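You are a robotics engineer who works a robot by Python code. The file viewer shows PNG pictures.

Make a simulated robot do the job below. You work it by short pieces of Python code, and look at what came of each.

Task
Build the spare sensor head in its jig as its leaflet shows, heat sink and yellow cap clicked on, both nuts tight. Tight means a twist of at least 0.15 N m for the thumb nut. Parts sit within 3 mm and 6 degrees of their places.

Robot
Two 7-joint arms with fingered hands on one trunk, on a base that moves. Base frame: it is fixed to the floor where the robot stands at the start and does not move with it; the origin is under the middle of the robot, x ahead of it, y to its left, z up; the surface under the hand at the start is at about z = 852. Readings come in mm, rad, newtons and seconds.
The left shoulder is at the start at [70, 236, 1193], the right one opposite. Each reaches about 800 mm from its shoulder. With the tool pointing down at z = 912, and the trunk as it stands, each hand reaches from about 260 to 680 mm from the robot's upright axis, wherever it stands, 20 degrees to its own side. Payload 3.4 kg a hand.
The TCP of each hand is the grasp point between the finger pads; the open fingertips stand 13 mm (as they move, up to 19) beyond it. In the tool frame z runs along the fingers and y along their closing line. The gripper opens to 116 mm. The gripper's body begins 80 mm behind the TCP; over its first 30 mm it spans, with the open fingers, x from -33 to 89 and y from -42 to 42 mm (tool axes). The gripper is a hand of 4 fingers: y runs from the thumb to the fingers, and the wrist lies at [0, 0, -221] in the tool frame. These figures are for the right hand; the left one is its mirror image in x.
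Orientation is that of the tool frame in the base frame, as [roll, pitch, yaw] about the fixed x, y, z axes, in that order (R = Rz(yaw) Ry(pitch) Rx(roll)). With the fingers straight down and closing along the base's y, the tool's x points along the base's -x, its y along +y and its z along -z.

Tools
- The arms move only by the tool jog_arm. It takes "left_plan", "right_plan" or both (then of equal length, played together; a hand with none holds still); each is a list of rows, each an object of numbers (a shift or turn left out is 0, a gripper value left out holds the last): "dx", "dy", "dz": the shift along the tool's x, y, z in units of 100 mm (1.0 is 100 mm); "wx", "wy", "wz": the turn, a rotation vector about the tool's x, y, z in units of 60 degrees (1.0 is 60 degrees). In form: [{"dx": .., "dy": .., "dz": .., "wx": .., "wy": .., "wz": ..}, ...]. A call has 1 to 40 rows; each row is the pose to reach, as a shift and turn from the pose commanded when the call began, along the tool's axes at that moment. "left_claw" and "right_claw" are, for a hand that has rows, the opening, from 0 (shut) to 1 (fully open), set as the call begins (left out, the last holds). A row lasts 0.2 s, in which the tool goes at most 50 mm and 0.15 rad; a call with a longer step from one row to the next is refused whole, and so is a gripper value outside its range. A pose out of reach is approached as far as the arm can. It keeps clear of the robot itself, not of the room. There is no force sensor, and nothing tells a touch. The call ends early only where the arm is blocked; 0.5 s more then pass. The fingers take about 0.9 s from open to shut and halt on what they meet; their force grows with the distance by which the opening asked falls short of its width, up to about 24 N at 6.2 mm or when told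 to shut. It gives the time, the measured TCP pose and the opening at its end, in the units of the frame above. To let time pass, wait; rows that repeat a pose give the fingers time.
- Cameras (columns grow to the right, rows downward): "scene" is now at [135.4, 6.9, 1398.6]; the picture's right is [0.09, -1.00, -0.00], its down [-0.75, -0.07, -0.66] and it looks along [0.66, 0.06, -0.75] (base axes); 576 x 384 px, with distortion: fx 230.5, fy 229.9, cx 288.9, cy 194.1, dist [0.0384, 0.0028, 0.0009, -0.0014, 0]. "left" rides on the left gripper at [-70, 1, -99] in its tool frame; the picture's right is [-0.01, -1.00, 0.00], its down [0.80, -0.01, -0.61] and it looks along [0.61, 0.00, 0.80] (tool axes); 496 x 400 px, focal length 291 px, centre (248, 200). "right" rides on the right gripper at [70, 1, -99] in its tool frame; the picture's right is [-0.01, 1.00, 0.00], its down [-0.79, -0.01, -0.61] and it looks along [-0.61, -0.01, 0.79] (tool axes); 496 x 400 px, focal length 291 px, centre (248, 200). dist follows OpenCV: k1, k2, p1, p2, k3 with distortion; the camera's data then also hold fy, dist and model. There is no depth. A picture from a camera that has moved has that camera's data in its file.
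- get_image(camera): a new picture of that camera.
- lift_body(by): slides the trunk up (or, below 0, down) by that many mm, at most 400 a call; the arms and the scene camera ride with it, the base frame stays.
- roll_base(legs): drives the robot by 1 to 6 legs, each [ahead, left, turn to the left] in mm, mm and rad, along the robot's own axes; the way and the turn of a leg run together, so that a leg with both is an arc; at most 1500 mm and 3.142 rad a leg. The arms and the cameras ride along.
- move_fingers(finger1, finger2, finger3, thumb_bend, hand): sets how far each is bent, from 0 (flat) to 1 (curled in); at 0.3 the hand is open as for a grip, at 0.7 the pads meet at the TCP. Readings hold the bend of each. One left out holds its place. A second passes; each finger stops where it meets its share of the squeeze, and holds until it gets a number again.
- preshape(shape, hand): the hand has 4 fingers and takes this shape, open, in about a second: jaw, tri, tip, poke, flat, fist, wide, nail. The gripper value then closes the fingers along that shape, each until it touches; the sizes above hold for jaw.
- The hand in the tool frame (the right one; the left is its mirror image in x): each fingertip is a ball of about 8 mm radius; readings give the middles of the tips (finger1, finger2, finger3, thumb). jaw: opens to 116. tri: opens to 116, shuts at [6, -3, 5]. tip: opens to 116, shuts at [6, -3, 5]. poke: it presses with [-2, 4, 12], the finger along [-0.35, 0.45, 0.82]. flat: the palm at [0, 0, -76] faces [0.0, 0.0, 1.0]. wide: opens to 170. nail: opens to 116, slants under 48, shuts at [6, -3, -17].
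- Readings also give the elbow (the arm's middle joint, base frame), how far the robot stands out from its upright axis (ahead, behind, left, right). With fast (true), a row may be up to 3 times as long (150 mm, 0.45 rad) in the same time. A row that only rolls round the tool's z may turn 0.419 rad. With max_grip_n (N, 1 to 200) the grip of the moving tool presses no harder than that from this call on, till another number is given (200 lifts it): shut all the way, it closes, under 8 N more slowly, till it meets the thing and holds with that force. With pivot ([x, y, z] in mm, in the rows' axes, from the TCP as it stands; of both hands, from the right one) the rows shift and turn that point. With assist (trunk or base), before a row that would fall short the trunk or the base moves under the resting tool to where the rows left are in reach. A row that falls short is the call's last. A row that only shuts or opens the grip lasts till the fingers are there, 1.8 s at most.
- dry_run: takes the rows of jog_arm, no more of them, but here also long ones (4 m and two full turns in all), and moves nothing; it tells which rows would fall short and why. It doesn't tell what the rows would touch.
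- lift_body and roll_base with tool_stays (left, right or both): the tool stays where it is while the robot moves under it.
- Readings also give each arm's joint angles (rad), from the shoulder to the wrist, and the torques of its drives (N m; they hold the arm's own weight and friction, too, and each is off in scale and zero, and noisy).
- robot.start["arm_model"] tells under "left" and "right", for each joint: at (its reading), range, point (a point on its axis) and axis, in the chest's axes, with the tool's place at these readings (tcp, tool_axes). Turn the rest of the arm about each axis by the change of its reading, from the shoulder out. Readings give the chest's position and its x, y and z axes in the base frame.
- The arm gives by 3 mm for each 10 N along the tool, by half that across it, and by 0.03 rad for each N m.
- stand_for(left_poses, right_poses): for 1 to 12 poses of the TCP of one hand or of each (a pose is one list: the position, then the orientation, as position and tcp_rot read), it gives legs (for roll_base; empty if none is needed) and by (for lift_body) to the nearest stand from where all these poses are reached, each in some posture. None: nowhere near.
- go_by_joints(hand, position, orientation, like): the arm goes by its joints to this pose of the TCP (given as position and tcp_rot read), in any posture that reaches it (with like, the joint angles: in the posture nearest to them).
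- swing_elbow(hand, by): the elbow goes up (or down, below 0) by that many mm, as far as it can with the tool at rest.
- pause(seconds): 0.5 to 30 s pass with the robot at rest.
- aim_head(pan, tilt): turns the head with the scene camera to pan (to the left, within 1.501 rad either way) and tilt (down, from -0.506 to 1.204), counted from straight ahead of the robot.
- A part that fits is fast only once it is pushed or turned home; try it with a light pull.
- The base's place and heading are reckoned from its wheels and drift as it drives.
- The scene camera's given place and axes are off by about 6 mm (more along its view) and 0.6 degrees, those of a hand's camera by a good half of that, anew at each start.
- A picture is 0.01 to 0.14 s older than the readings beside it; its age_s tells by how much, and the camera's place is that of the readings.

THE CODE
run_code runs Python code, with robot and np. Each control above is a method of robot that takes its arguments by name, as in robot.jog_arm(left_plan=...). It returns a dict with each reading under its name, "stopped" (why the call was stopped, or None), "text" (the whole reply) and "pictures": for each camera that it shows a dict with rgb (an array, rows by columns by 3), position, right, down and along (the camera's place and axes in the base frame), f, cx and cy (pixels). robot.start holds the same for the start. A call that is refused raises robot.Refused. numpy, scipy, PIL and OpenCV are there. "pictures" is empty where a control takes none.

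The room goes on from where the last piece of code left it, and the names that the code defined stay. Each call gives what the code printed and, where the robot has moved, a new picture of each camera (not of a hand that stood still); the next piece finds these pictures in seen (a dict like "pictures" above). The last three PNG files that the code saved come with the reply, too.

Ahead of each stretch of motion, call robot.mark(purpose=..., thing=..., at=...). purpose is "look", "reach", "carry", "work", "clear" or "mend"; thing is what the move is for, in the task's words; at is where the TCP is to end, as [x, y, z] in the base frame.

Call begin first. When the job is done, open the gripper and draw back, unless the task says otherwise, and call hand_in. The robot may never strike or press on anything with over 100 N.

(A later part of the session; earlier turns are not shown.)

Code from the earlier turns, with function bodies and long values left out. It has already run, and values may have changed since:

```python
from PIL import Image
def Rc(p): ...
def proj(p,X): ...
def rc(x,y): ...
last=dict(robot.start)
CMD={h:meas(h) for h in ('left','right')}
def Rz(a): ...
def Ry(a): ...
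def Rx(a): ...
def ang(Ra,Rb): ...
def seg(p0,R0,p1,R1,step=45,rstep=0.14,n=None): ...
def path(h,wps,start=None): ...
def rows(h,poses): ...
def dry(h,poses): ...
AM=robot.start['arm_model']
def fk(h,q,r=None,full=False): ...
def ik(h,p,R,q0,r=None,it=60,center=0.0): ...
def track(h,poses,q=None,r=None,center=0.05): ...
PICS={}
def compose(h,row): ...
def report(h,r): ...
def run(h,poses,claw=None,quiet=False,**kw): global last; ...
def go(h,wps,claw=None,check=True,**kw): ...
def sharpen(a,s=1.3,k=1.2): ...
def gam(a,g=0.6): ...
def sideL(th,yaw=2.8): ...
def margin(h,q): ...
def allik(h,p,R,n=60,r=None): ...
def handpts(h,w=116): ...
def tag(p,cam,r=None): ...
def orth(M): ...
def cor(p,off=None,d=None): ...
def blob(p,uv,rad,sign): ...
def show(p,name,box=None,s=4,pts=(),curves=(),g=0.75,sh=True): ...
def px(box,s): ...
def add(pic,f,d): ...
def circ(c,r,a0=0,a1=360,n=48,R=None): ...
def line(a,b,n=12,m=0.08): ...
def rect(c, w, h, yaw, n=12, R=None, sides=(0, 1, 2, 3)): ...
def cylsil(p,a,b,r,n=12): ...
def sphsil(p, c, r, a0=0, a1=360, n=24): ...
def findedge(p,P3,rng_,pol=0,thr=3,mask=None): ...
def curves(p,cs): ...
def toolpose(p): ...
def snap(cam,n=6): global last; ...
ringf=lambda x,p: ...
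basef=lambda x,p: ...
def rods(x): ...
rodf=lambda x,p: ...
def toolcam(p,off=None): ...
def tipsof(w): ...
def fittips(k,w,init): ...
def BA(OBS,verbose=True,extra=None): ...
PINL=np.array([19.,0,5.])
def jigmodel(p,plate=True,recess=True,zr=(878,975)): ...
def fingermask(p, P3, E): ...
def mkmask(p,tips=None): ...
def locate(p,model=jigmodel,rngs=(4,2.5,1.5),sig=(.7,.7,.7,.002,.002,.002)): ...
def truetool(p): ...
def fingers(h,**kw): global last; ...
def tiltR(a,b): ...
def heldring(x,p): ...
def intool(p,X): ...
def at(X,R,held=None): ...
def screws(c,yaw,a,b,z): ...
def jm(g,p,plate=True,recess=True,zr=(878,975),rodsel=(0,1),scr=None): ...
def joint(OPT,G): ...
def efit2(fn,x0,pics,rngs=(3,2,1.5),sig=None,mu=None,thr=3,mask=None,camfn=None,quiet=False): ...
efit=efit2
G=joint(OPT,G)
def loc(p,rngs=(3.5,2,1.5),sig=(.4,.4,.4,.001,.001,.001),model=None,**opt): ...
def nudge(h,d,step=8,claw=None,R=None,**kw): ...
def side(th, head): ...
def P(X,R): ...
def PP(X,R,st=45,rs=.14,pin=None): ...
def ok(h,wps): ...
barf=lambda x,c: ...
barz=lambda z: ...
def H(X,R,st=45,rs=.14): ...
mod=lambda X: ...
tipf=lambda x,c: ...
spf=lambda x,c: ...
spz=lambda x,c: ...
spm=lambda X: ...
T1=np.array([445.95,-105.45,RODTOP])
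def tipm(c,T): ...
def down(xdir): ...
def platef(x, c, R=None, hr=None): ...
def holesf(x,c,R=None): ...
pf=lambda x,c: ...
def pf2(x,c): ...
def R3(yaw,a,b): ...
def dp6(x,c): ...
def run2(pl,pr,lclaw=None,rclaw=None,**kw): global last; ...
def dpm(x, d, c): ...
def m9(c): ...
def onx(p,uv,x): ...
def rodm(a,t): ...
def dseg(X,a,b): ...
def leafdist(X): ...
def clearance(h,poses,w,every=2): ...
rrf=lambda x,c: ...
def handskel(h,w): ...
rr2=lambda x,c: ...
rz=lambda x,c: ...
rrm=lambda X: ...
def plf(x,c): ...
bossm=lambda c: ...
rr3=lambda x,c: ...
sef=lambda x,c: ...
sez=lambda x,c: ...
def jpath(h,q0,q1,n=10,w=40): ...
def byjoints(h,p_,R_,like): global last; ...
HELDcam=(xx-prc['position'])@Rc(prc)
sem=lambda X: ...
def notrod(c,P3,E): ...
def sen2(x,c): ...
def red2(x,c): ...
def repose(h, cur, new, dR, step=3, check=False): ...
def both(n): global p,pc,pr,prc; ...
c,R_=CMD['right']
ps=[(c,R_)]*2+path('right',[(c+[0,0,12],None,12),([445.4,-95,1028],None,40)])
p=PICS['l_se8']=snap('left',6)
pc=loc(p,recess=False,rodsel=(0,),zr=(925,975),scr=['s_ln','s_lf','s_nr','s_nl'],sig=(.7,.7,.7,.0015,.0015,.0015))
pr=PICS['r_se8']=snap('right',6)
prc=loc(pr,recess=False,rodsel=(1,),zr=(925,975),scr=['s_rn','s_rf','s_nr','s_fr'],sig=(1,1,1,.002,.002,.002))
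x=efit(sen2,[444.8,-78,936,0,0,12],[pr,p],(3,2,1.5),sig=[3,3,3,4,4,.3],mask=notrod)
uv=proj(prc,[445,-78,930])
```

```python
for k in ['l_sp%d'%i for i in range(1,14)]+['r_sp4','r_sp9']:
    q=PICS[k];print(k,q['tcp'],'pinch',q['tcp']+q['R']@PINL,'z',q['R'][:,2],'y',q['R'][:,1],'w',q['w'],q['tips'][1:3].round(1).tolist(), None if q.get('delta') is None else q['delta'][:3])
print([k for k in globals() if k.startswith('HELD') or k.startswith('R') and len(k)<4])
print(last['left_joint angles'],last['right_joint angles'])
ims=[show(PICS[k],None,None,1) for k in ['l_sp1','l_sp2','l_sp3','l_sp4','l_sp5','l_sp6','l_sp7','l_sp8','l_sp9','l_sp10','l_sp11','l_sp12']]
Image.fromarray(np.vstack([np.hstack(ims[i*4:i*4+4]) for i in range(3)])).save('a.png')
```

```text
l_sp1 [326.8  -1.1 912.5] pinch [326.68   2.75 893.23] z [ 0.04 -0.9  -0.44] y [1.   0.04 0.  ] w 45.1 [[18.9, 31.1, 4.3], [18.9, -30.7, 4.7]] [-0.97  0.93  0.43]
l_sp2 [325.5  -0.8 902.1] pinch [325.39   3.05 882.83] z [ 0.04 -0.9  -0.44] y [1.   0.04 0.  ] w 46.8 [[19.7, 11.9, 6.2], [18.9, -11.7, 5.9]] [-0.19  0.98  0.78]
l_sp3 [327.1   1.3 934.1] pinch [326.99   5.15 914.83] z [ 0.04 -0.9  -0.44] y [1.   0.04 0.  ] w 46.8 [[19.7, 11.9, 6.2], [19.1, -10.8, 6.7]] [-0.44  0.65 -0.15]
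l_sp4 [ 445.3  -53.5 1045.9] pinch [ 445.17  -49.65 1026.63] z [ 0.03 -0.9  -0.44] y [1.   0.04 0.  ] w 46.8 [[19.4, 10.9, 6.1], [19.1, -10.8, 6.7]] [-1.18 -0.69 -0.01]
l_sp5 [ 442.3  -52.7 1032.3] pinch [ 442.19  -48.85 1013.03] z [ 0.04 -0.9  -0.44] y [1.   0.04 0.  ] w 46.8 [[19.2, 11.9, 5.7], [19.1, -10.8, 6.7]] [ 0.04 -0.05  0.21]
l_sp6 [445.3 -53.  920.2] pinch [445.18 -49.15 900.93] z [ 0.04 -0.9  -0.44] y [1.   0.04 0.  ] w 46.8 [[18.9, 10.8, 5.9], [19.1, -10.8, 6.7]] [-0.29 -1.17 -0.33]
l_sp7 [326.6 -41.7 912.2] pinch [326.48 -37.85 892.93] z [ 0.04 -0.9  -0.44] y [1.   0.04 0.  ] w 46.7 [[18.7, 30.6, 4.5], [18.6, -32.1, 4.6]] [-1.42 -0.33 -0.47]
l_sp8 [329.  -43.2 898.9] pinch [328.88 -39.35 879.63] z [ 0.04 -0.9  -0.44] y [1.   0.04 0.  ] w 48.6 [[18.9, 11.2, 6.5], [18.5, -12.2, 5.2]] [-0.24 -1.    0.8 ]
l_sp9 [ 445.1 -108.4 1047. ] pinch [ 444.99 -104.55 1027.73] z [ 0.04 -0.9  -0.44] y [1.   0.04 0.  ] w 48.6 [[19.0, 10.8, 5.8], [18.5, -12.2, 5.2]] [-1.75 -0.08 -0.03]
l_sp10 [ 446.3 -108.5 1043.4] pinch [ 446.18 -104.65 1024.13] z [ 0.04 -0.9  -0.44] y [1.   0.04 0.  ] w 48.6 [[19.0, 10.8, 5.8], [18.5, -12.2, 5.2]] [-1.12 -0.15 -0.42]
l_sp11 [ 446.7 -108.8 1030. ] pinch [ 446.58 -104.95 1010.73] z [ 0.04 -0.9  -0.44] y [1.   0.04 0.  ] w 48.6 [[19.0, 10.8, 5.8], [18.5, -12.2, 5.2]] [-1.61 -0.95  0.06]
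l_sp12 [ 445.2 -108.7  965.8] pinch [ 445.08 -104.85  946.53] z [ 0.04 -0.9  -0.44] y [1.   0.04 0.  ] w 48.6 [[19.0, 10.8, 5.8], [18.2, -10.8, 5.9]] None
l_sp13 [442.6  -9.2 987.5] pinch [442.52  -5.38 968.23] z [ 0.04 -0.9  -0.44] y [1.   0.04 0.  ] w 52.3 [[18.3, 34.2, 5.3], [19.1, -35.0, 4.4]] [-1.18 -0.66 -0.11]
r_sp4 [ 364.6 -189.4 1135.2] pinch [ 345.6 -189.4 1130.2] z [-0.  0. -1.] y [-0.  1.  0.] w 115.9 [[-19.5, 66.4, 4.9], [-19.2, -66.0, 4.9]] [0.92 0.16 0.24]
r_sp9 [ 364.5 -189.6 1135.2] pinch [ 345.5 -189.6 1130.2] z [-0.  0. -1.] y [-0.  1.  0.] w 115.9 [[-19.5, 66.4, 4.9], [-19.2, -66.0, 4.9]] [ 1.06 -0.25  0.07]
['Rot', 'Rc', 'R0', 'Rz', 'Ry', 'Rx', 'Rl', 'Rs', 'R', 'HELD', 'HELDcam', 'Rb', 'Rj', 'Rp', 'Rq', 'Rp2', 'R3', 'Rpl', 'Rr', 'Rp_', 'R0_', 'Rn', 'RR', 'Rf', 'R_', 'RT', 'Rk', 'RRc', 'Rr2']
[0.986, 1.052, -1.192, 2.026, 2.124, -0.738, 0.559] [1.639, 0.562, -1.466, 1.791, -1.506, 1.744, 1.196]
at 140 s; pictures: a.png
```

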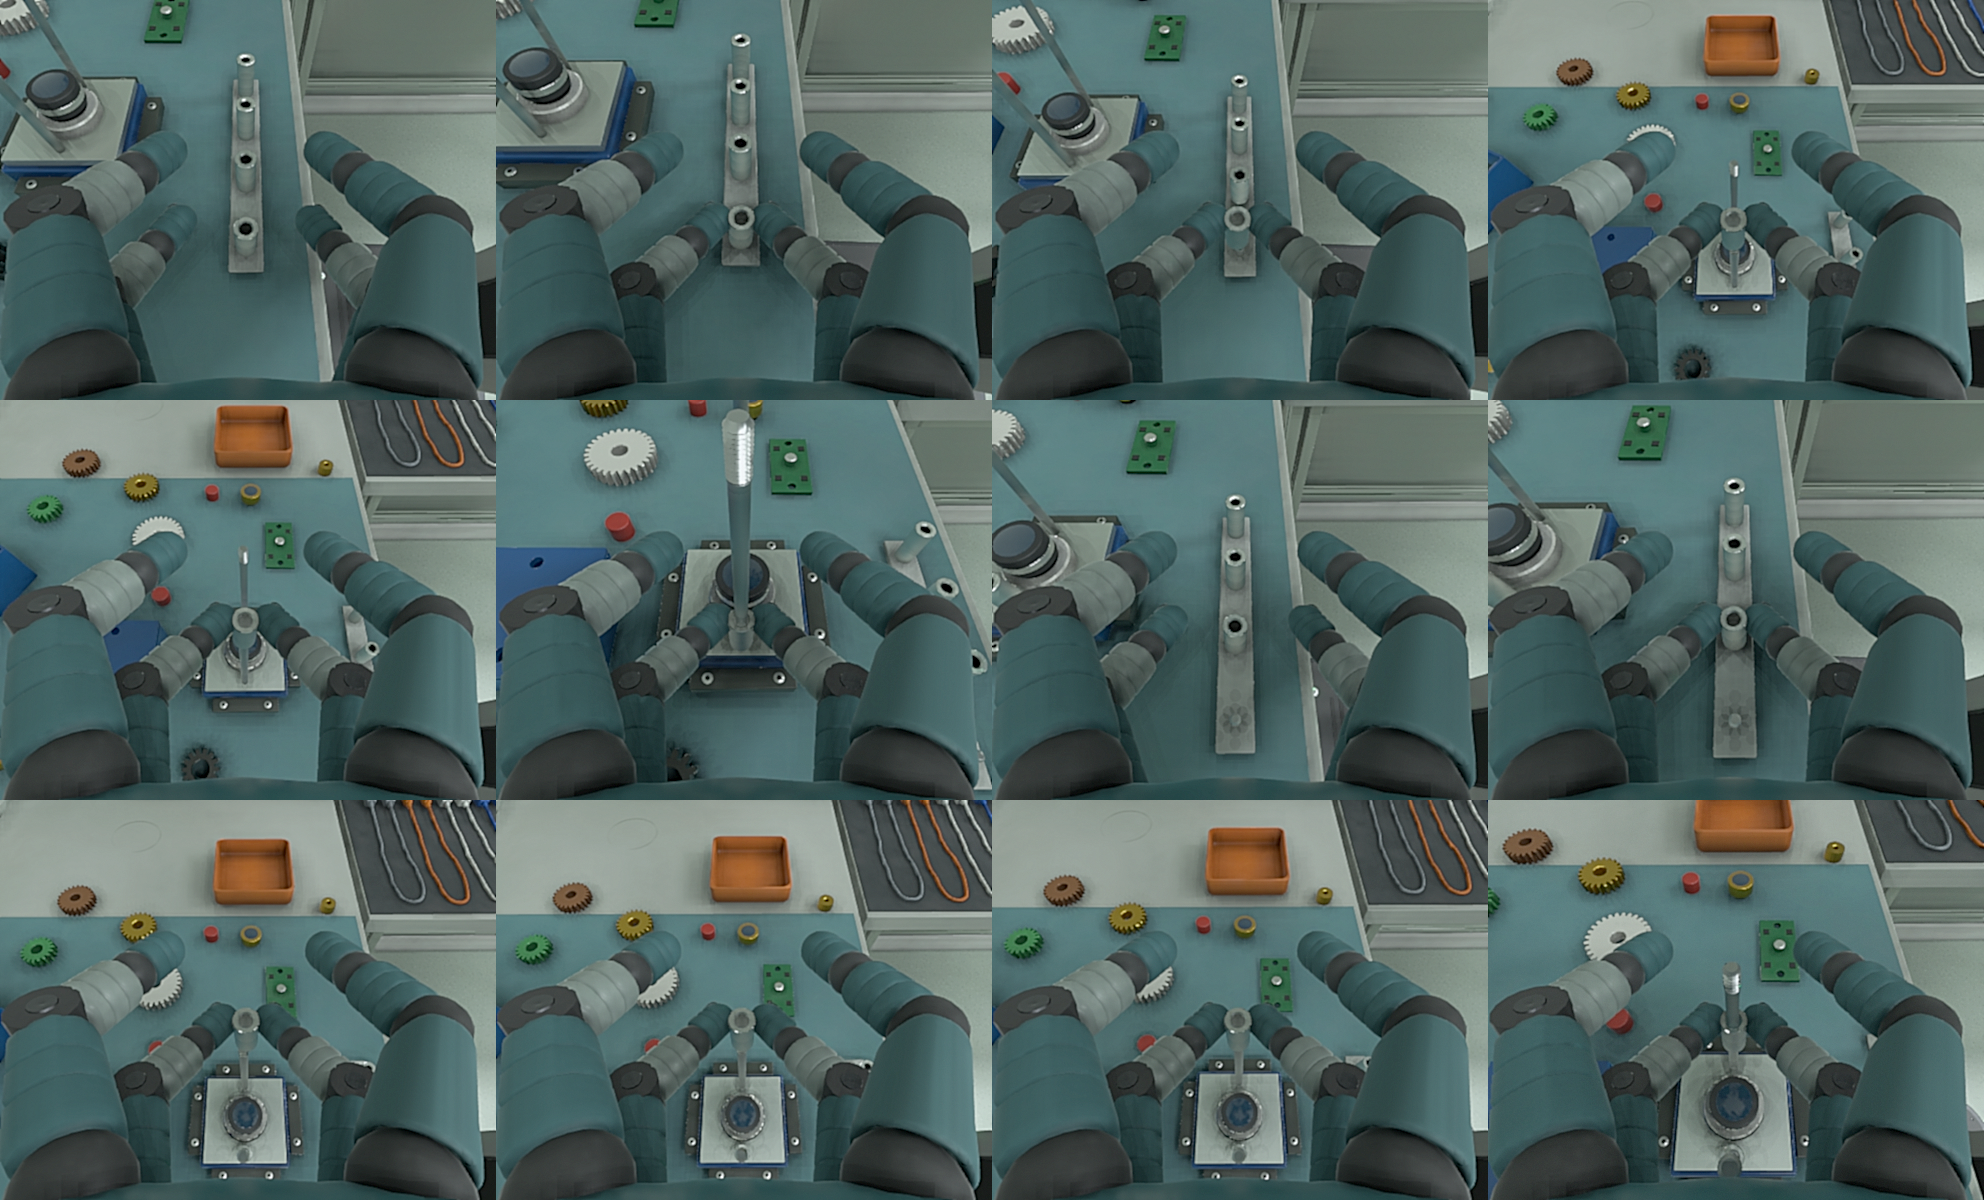

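```python
for th in (64,69):
    Rs=side(th,G[2]-90)
    wps=[PP([335,-40,930],Rs),PP([329.8,-79,894],Rs),PP([329.8,-80,879.4],Rs),PP([329.8,-80,915],Rs),PP([350,-90,1030],Rs),PP([446,-104.5,1030],Rs),PP([446,-104.5,933.7],Rs)]
    print(th,ok('left',wps))
    q,w=track('left',path('left',wps));print(q,w)
    wps=[PP([335,-60,930],Rs),PP([331.3,-121,894],Rs),PP([331.3,-122,879.4],Rs),PP([331.3,-122,915],Rs),PP([350,-90,1030],Rs),PP([444,-50,1030],Rs),PP([444,-50,933.7],Rs)]
    print(th,ok('left',wps))
    q,w=track('left',path('left',wps[:3]));print(q,w,margin('left',q))
print(ok('right',[([409,-225,1030],down(G[2]-90))]),ok('right',[([409,-225,1030],down(G[2]-90)),([409,-219,862],None)]))
print(AM['left']['range'],AM['right']['range'])
print(HELDcam)
```

```text
64 OK
[ 0.89  0.51 -1.19  1.72  1.65 -0.7   0.82] 6.528400650055498e-13
64 OK
[ 0.83  0.6  -1.49  2.01  1.16 -0.42  1.26] 4.494028432706248e-13 0.5033929383784326
69 OK
[ 0.81  0.51 -1.14  1.71  1.74 -0.67  0.68] 4.755102643654086e-13
69 OK
[ 0.79  0.62 -1.48  1.99  1.33 -0.32  1.04] 4.949416323732747e-13 0.5272540638791823
OK OK
[[-1.15192, 2.96706], [-0.40143, 2.56563], [-2.56563, 2.56563], [0.03491, 2.51327], [-2.86234, 2.86234], [-2.00713, 2.00713], [-3.00197, 3.00197]] [[-1.15192, 2.96706], [-0.40143, 2.56563], [-2.56563, 2.56563], [0.03491, 2.51327], [-2.86234, 2.86234], [-2.00713, 2.00713], [-3.00197, 3.00197]]
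[ -0.98   8.46 130.88]
at 140 s; pictures: scene
```

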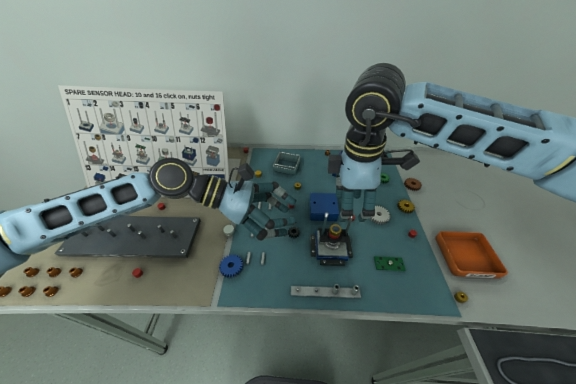

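```python
Rs=side(68,G[2]-90);Rr=down(G[2]-90)
robot.mark(purpose="reach",thing="spacer",at=[float(v) for v in PP([329.8,-80,894],Rs)[0]])
pl=path('left',[PP([340,-40,925],Rs,35),PP([329.8,-80,894],Rs,25)])
prr=path('right',[([409,-225,1035],Rr,30)])
run2(pl,prr,lclaw=0.36,rclaw=0.38)
p=PICS['l_sq1']=snap('left',6);pc=loc(p,recess=False,rodsel=(),scr=['s_nl','s_nr'],sig=(1,1,1,.002,.002,.002))
x=efit(spz,[329.8,-81.2,6.15,3.0],[p],(4,2,1.5),sig=[3,3,.1,.4])
x1=efit(spz,[331.3,-123.2,6.15,3.0],[p],(4,2,1.5),sig=[3,3,.1,.4])
t,Rt=truetool(p);print('true pinch',t+Rt@PINL,last['left_fingertips'])
show(pc,'a.png',None,2,curves=curves(pc,spz(x,pc)+spz(x1,pc)+jm(G,pc,recess=False,rodsel=())))
```

```text
t=142.2 left pos [328.6 -82.5 912.2] d_cmd [-1.3  -0.02 -1.29] rot err(deg) [ 0.22 -0.13  0.1 ] w=40.8 stopped=None
t=142.2 right pos [ 411.8 -225.1 1035.8] d_cmd [ 2.8 -0.1  0.8] rot err(deg) [ 0.06  0.04 -0.1 ] w=44.4 stopped=None
fit [ 0.57  0.77 -0.46  0.    0.    0.  ] n 5 of 90 med px 0.05 inl 0.8
 delta [ 0.57  0.77 -0.46] [0.04 0.01 0.05]
fit [330.52 -80.9    6.04   3.19] n 33 of 48 med px 0.16 inl 0.85
fit [ 332.14 -122.66    6.13    2.86] n 46 of 48 med px 0.12 inl 0.91
true pinch [329.19 -80.32 892.29] [[-19.0, 29.9, 5.5], [19.5, 29.0, 4.5], [19.1, -29.2, 5.1], [-17.8, -28.8, 4.3]]
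at 142 s; pictures: scene, right, left, a.png
```

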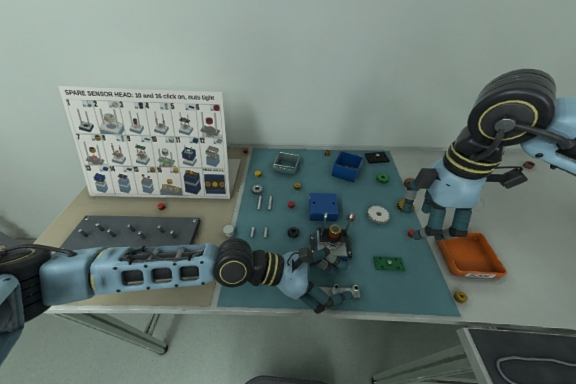

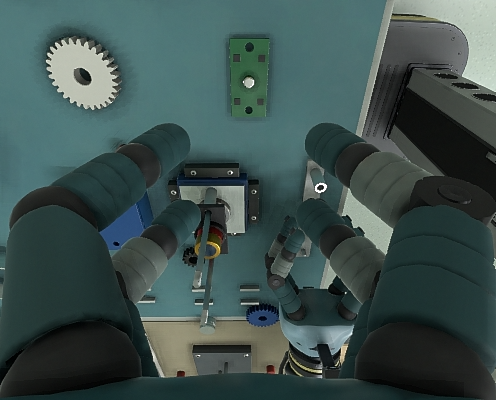

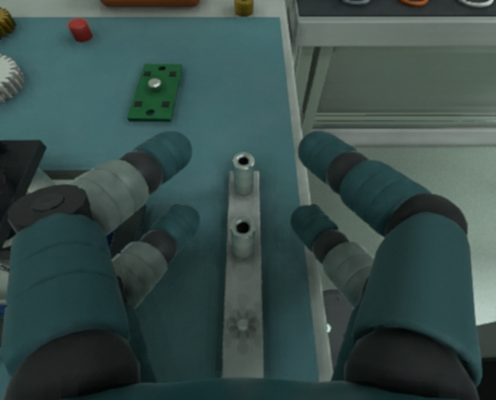

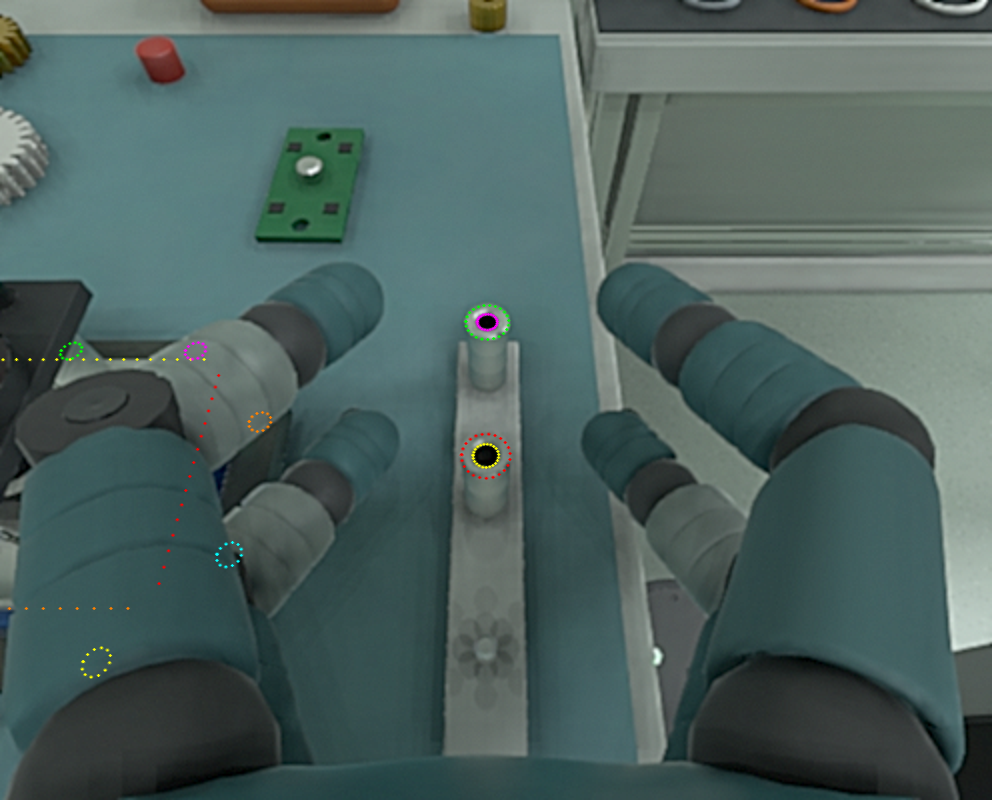

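```python
nudge('left',[1.0,-0.2,-12.7],step=8)
fingers('left',finger2=.7,finger3=.7)
p=PICS['l_sq2']=snap('left',6);pc=cor(p)
x=efit(spz,[330.3,-81.0,6.15,3.0],[p],(4,2,1.5),sig=[3,3,.1,.4])
x1=efit(spz,[331.3,-123.2,6.15,3.0],[p],(4,2,1.5),sig=[3,3,.1,.4])
t,Rt=truetool(p);print('true pinch',t+Rt@PINL)
HELD=intool(p,[x[0],x[1],885.7]);HELDcam=Rc(pc).T@(np.array([x[0],x[1],885.7])-pc['position']);print(HELD,HELDcam)
show(pc,'a.png',(170,120,330,280),6,curves=curves(pc,spz(x,pc)+spz(x1,pc)))
```

```text
t=143.2 left pos [329.7 -82.1 900.4] d_cmd [-1.2   0.58 -0.39] rot err(deg) [ 0.22 -0.13  0.1 ] w=40.8 stopped=None
t=144.6 left pos [331.2 -81.6 899.7] d_cmd [ 0.3   1.08 -1.09] rot err(deg) [ 0.22 -0.13  0.1 ] w=42.9 stopped=None
[0.56, 0.67, 0.67, 0.56] [[-19.0, 29.9, 5.5], [19.2, 11.1, 6.7], [18.9, -11.8, 6.8], [-17.8, -28.8, 4.3]]
fit [330.61 -81.55   6.     3.05] n 38 of 48 med px 0.14 inl 0.95
fit [ 332.19 -122.45    6.13    2.91] n 45 of 48 med px 0.12 inl 0.93
true pinch [331.1  -79.68 879.1 ]
[12.19 -0.54  4.21] [ -0.87   5.81 133.63]
at 145 s; pictures: scene, left, a.png
```

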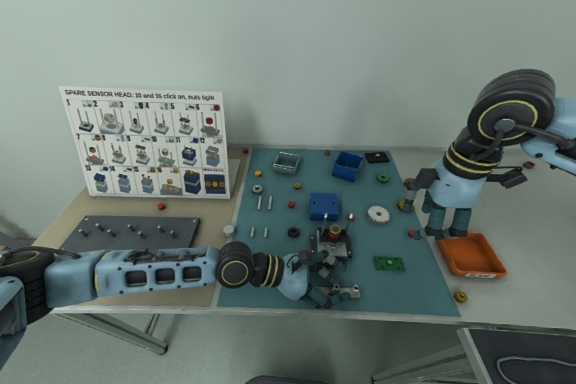

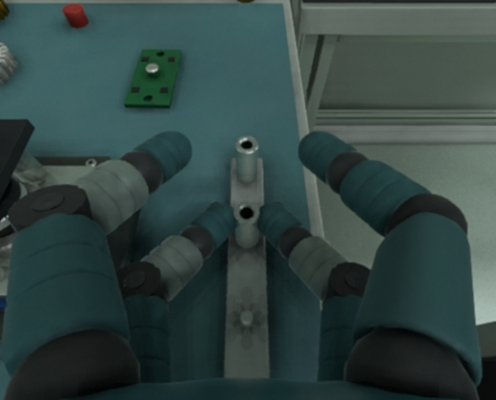

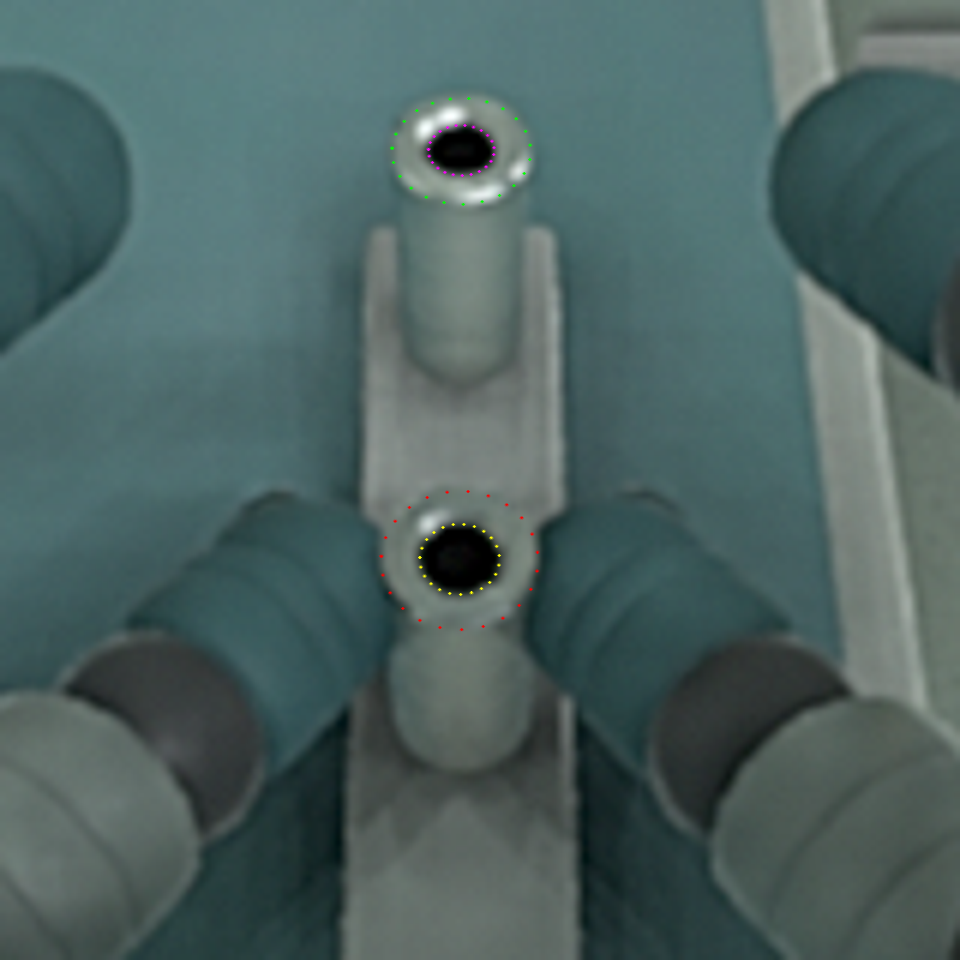

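```python
tgt=np.array(T1)+[0,0,36]
robot.mark(purpose="carry",thing="spacer",at=[float(v) for v in at([T1[0],T1[1],940],Rs)])
c,_=CMD['left']
go('left',[(c+[0,0,28],Rs,12),H([365,-92,1030],Rs,45),H([420,-101,1040],Rs,35),H(tgt,Rs,18)])
def look2(n,rs=(1,)):
    global p,pc,pr,prc
    p=PICS['l_'+n]=snap('left',6);p['key']='L';pc=loc(p,recess=False,rodsel=(),scr=['s_ln','s_lf','s_nr','s_nl','s_fl','s_fr'],sig=(.8,.8,.8,.0015,.0015,.0015))
    pr=PICS['r_'+n]=snap('right',6);pr['key']='R';prc=loc(pr,recess=False,rodsel=(1,),zr=(925,975),scr=['s_rn','s_rf','s_nr','s_nl'],sig=(1.5,1.5,1.5,.002,.002,.002))
look2('sq3')
X=pc['position']+Rc(pc)@HELDcam;print('spacer top',X,'err',X-tgt)
uv=proj(pc,X);show(pc,'a.png',(uv[0]-60,uv[1]-40,uv[0]+60,uv[1]+80),8,curves=curves(pc,spm(X)+tipm(pc,np.array(T1))))
uv=proj(prc,X-[0,0,25]);show(prc,'b.png',(uv[0]-50,uv[1]-50,uv[0]+50,uv[1]+50),9,curves=curves(prc,[circ(X,6.1,n=24),circ(X-[0,0,30],6.1,n=24)]+tipm(prc,np.array(T1))))
```

```text
t=147.3 left pos [ 444.9 -105.4 1047.4] d_cmd [-1.62  0.69  1.22] rot err(deg) [-0.01  0.01 -0.22] w=42.9 stopped=None
fit [-1.58 -0.25 -0.89 -0.    0.    0.  ] n 107 of 142 med px 0.16 inl 0.98
 delta [-1.58 -0.25 -0.89] [-0.04  0.05  0.02]
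fit [ 0.18 -1.49  1.71  0.   -0.    0.  ] n 126 of 148 med px 0.18 inl 0.96
 delta [ 0.18 -1.49  1.71] [ 0.01 -0.    0.11]
spacer top [ 443.72 -105.86 1033.41] err [-2.23 -0.41  0.11]
at 147 s; pictures: scene, left, a.png, b.png
```

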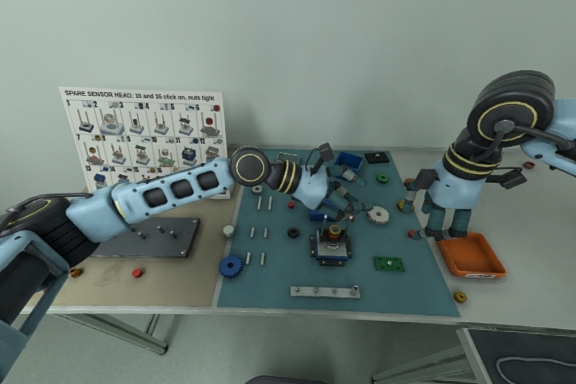

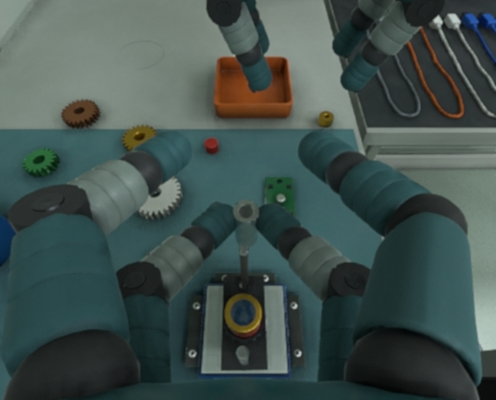

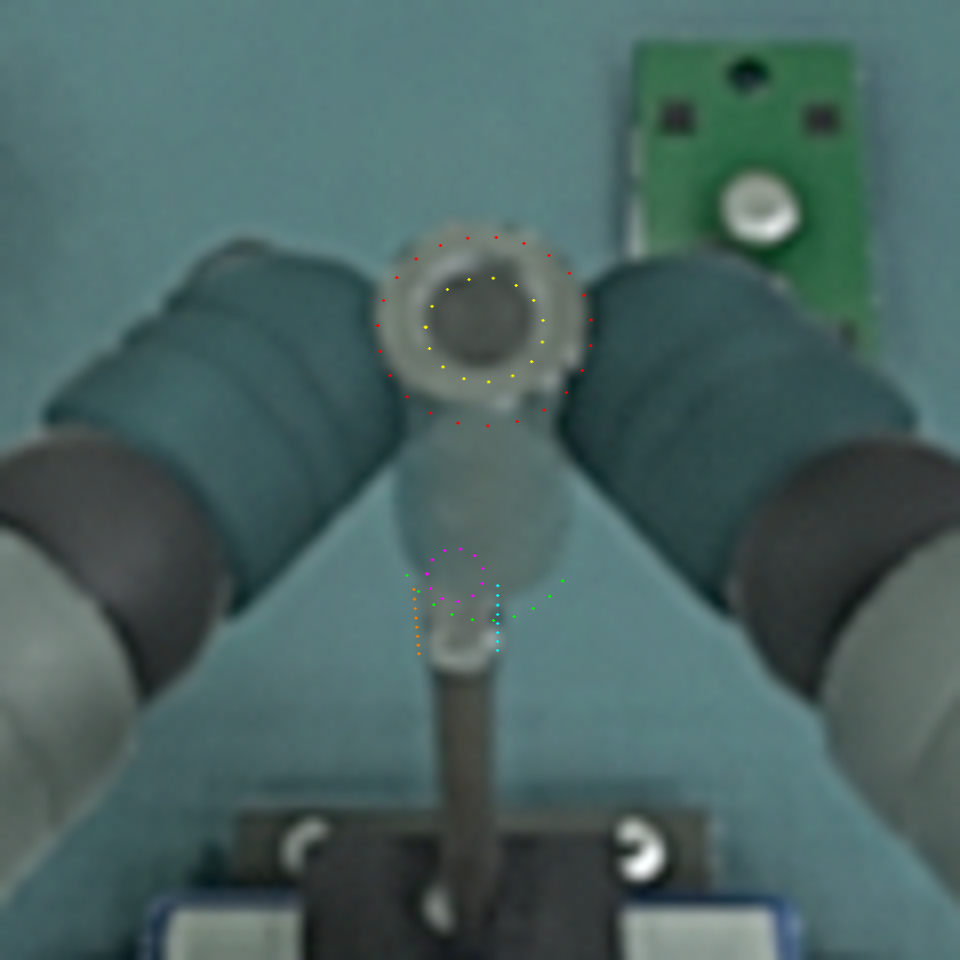

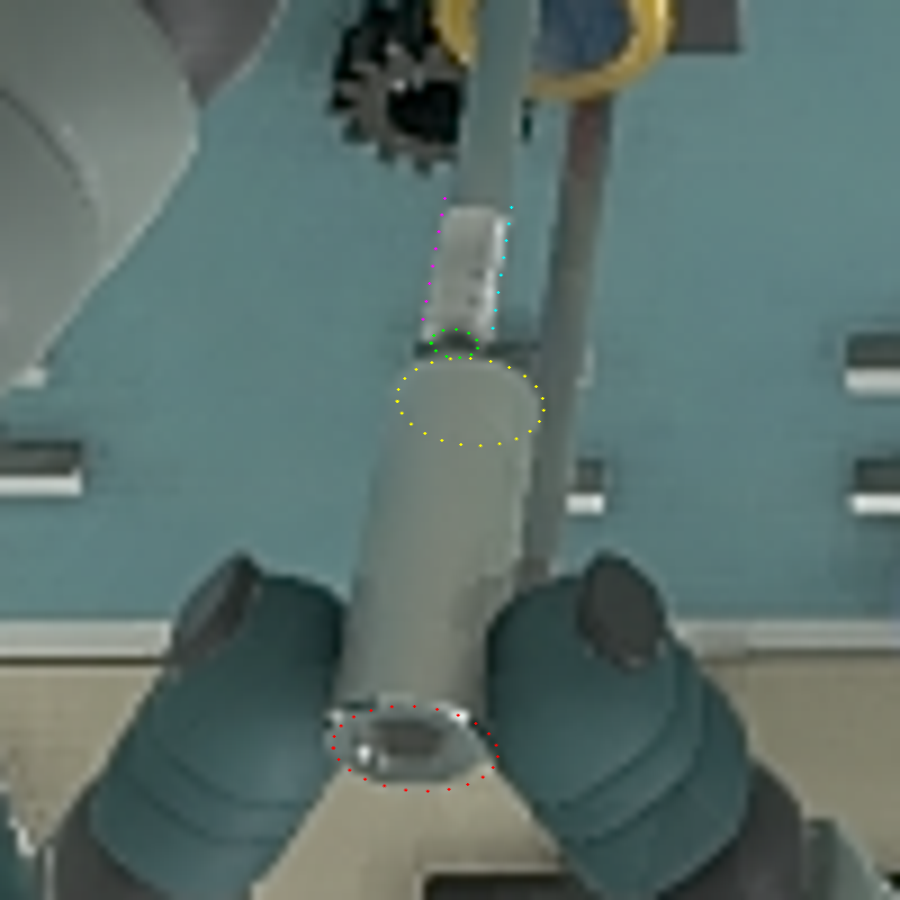

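```python
def sp3(x,c):
    R_=tiltR(x[3],x[4]);n=R_[:,2];t=np.array(x[:3]);b=t-30*n
    if c['key']=='L':
        o=[(circ(t,6.05,n=24,R=R_),1),(circ(t,3.15,n=20,R=R_),-1),(circ(b,6.0,10,60,6,R_),0),(circ(b,6.0,115,170,7,R_),0)]
    else:
        o=[(circ(t,6.05,20,160,12,R_),0),(circ(b,6.0,195,250,6,R_),0),(circ(b,6.0,290,345,6,R_),0)]+[(k,0) for k in cylsil(c,b+n,t-n,6.05,14)]
    return o
x=efit(sp3,[*X,0,0],[p,pr],(3,2,1.5),sig=[3,3,1,4,4],thr=2)
n=tiltR(x[3],x[4])[:,2];print('foot',x[:3]-30*n,'T1',T1)
uv=proj(pc,X);a=show(pc,None,(uv[0]-30,uv[1]-25,uv[0]+30,uv[1]+65),10,curves=curves(pc,sp3(x,pc)+tipm(pc,np.array(T1))))
uv=proj(prc,X-[0,0,25]);b=show(prc,None,(uv[0]-30,uv[1]-45,uv[0]+30,uv[1]+45),10,curves=curves(prc,sp3(x,prc)+tipm(prc,np.array(T1))))
Image.fromarray(np.hstack([a,b])).save('a.png')
```

```text
fit [ 444.01 -106.58 1033.59   -0.81   -0.05] n 102 of 109 med px 0.19 inl 0.84
foot [ 444.04 -107.01 1003.59] T1 [ 445.95 -105.45  997.3 ]
at 147 s; pictures: a.png
```

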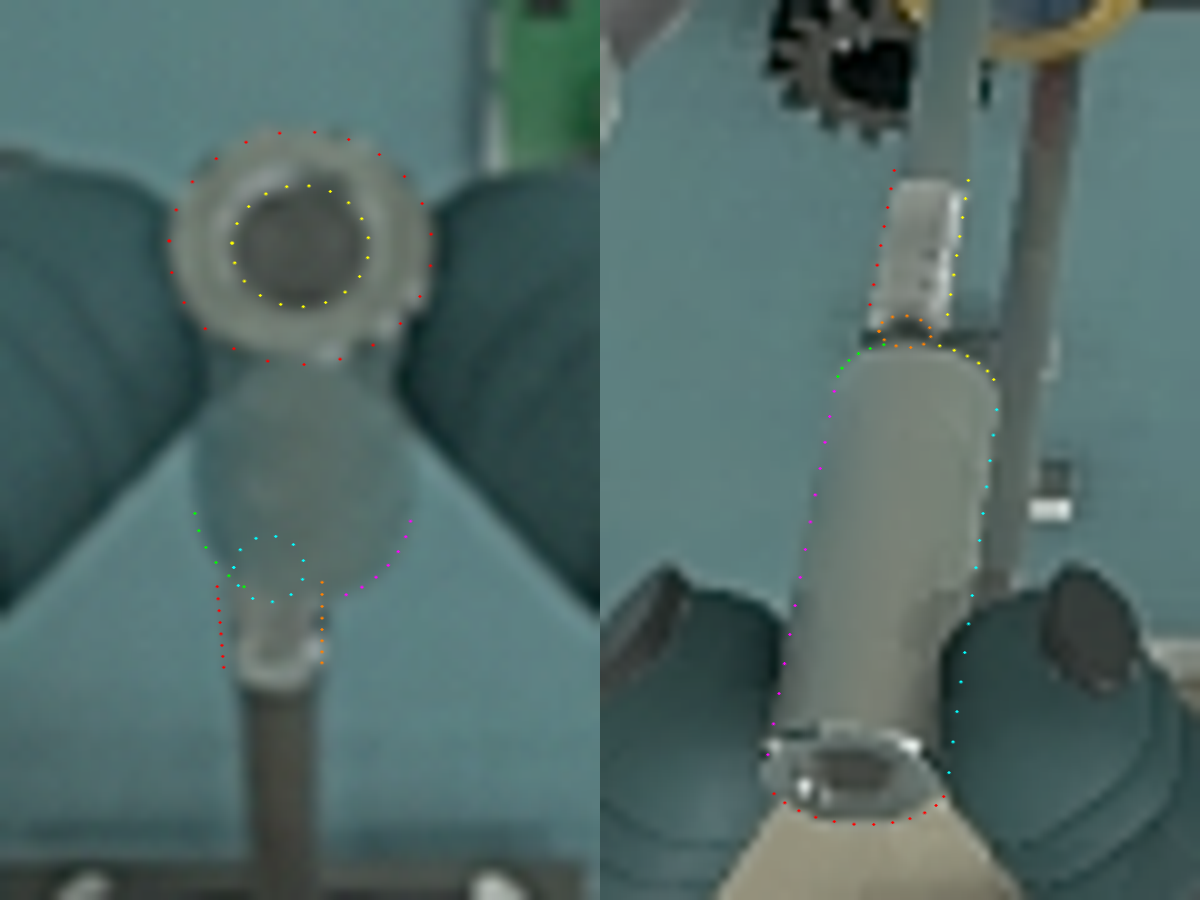

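```python
def spcheck(n,x0,T):
    look2(n)
    x=efit(sp3,x0,[p,pr],(3,2,1.5),sig=[3,3,1,4,4],thr=2)
    nn=tiltR(x[3],x[4])[:,2];print('foot',x[:3]-30*nn,'err',x[:3]-30*nn-np.array(T))
    X=x[:3]
    uv=proj(pc,X);a=show(pc,None,(uv[0]-30,uv[1]-25,uv[0]+30,uv[1]+65),10,curves=curves(pc,sp3(x,pc)+tipm(pc,np.array(T))))
    uv=proj(prc,X-[0,0,25]);b=show(prc,None,(uv[0]-30,uv[1]-45,uv[0]+30,uv[1]+45),10,curves=curves(prc,sp3(x,prc)+tipm(prc,np.array(T))))
    Image.fromarray(np.hstack([a,b])).save('a.png');return x
nudge('left',[1.7,1.5,-4.3],step=3)
x=spcheck('sq4',[445.7,-105.1,1029.3,-.8,0],T1)
```

```text
t=148.1 left pos [ 447.3 -104.8 1041.7] d_cmd [-0.92 -0.21 -0.18] rot err(deg) [-0.01 -0.03 -0.11] w=42.9 stopped=None
fit [-1.1  -0.7   0.75 -0.    0.    0.  ] n 107 of 142 med px 0.2 inl 0.94
 delta [-1.1  -0.7   0.75] [-0.09  0.01  0.02]
fit [-0.07 -1.55  1.72  0.   -0.    0.  ] n 126 of 148 med px 0.17 inl 0.95
 delta [-0.07 -1.55  1.72] [ 0.01 -0.02  0.12]
fit [ 446.09 -105.18 1028.75   -0.69    0.21] n 95 of 109 med px 0.13 inl 0.83
foot [ 445.99 -105.54  998.75] err [ 0.04 -0.09  1.45]
at 148 s; pictures: scene, left, a.png
```

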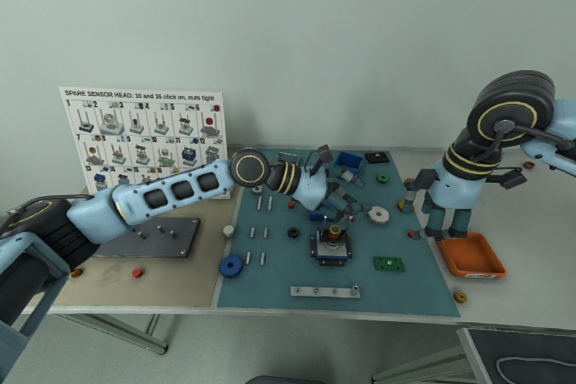

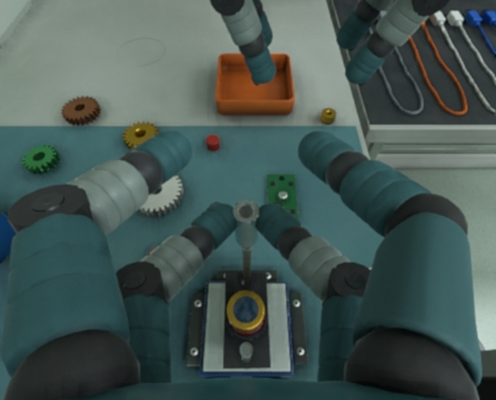

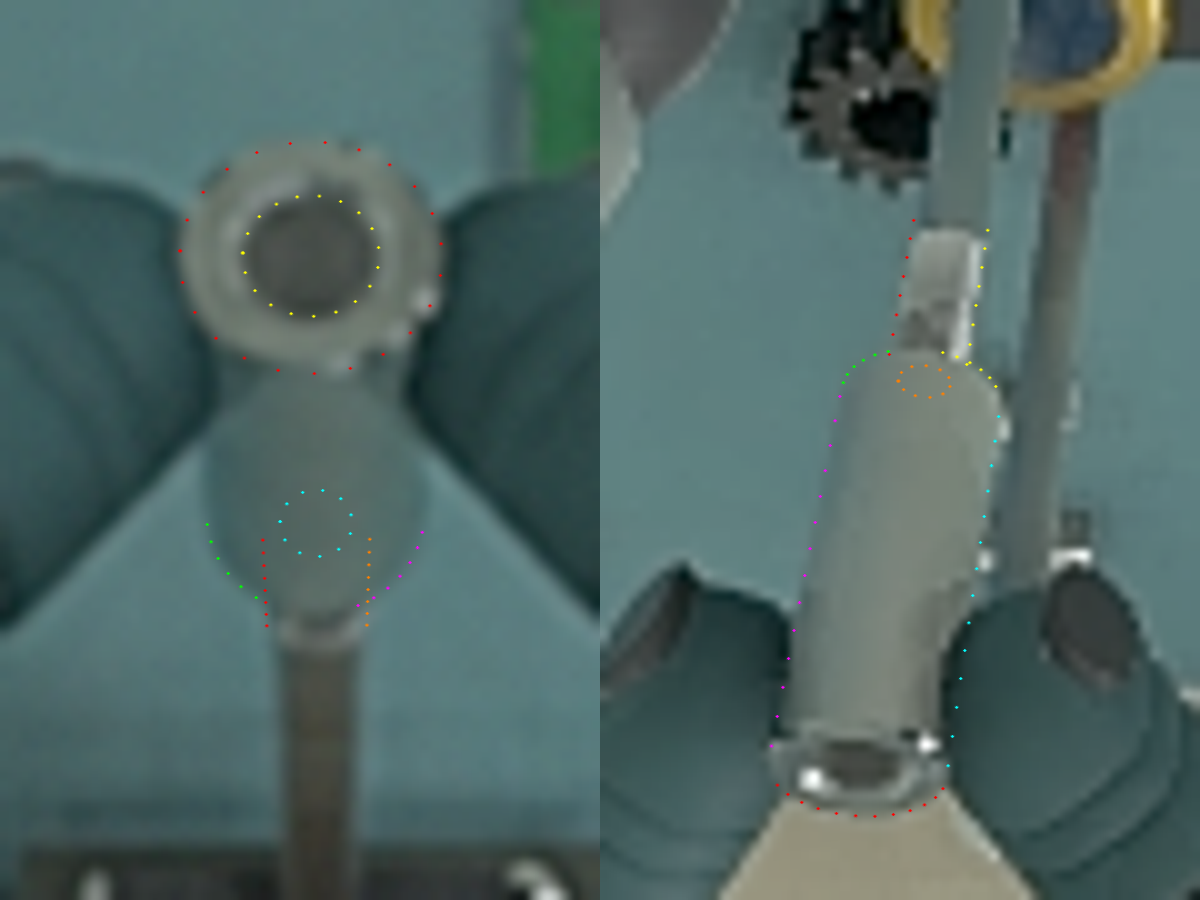

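```python
nudge('left',[0,0,-14],step=3)
x=spcheck('sq5',[446,-105.2,1014.7,-.5,0],T1)
```

```text
t=149.4 left pos [ 446.2 -104.3 1027.8] d_cmd [-2.02  0.29 -0.08] rot err(deg) [-0.01  0.01 -0.22] w=42.9 stopped=None
fit [-1.04 -0.83  0.37 -0.    0.    0.  ] n 107 of 142 med px 0.2 inl 0.9
 delta [-1.04 -0.83  0.37] [-0.1   0.01  0.02]
fit [ 0.02 -1.42  1.72 -0.    0.    0.  ] n 125 of 148 med px 0.2 inl 0.95
 delta [ 0.02 -1.42  1.72] [-0.    0.01  0.12]
fit [ 446.16 -105.   1014.52   -0.59    0.24] n 96 of 109 med px 0.26 inl 0.76
foot [ 446.03 -105.31  984.52] err [  0.08   0.14 -12.78]
at 149 s; pictures: scene, left, a.png
```

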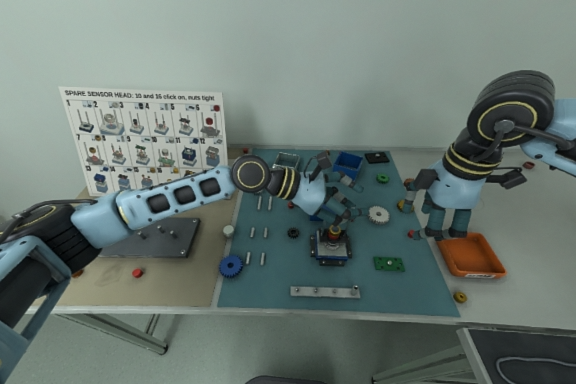

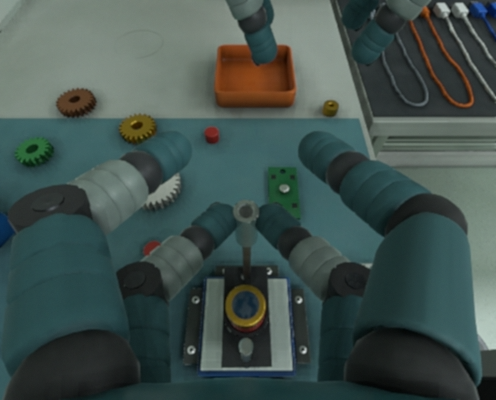

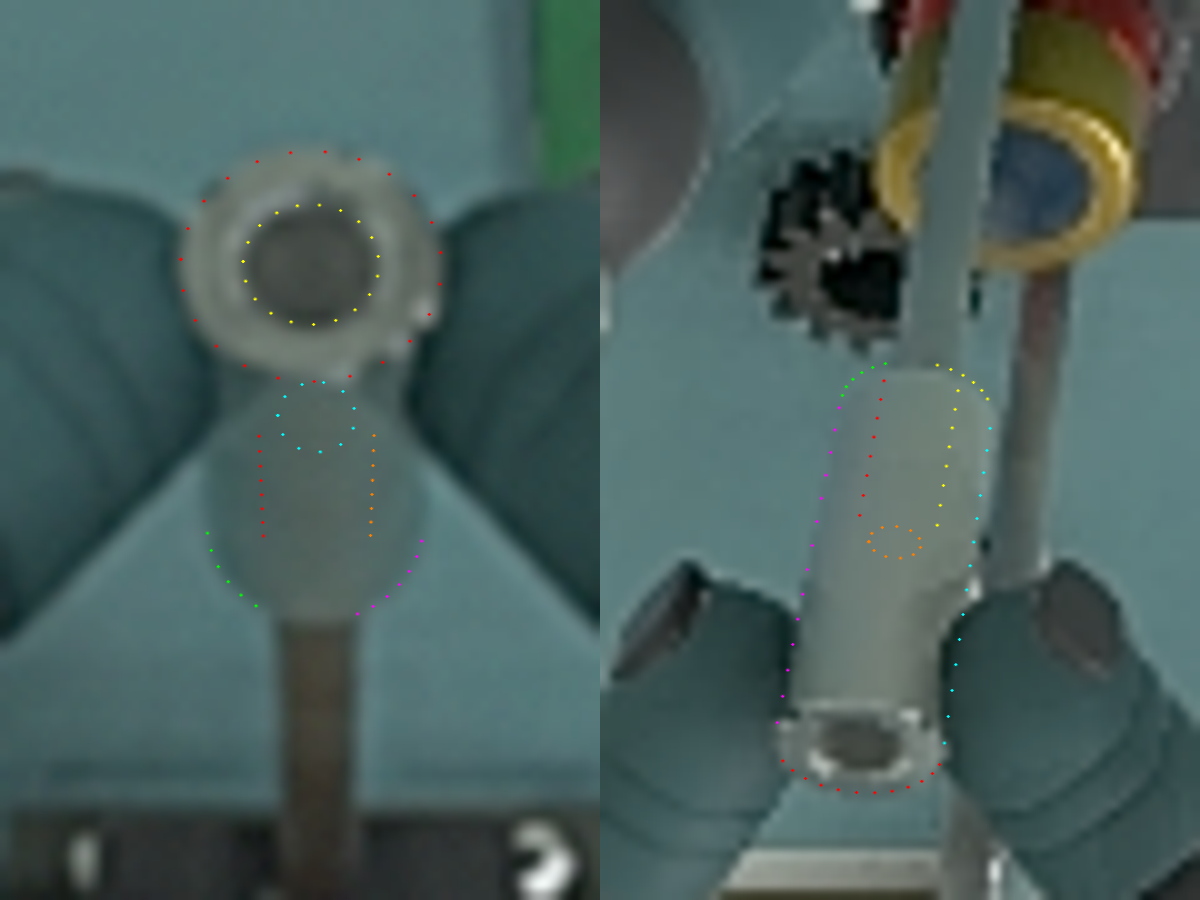

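```python
c,_=CMD['left']
go('left',[(c+[-0.2,0,-62],Rs,13),(c+[-0.2,0,-73.8],Rs,5)])
look2('sq6')
X=np.array([446,-105.4,940.5])
uv=proj(pc,X);a=show(pc,None,(uv[0]-60,uv[1]-60,uv[0]+60,uv[1]+60),6,curves=curves(pc,spm(X)))
uv=proj(prc,X-[0,0,15]);b=show(prc,None,(uv[0]-45,uv[1]-45,uv[0]+45,uv[1]+45),8,curves=curves(prc,[circ(X,6.1,n=24),circ(X-[0,0,30],6.1,n=24)]))
Image.fromarray(np.hstack([a,b])).save('a.png')
```

```text
t=152.2 left pos [ 446.8 -105.2  954.4] d_cmd [-1.22 -0.61  0.32] rot err(deg) [-0.01  0.01 -0.22] w=42.9 stopped=None
fit [-0.98 -0.33 -0.11 -0.    0.    0.  ] n 56 of 142 med px 0.2 inl 0.7
 delta [-0.98 -0.33 -0.11] [-0.03  0.01  0.06]
fit [-0.17 -1.26  1.73 -0.   -0.    0.  ] n 117 of 148 med px 0.18 inl 0.94
 delta [-0.17 -1.26  1.73] [-0.02 -0.03  0.11]
at 152 s; pictures: scene, left, a.png
```

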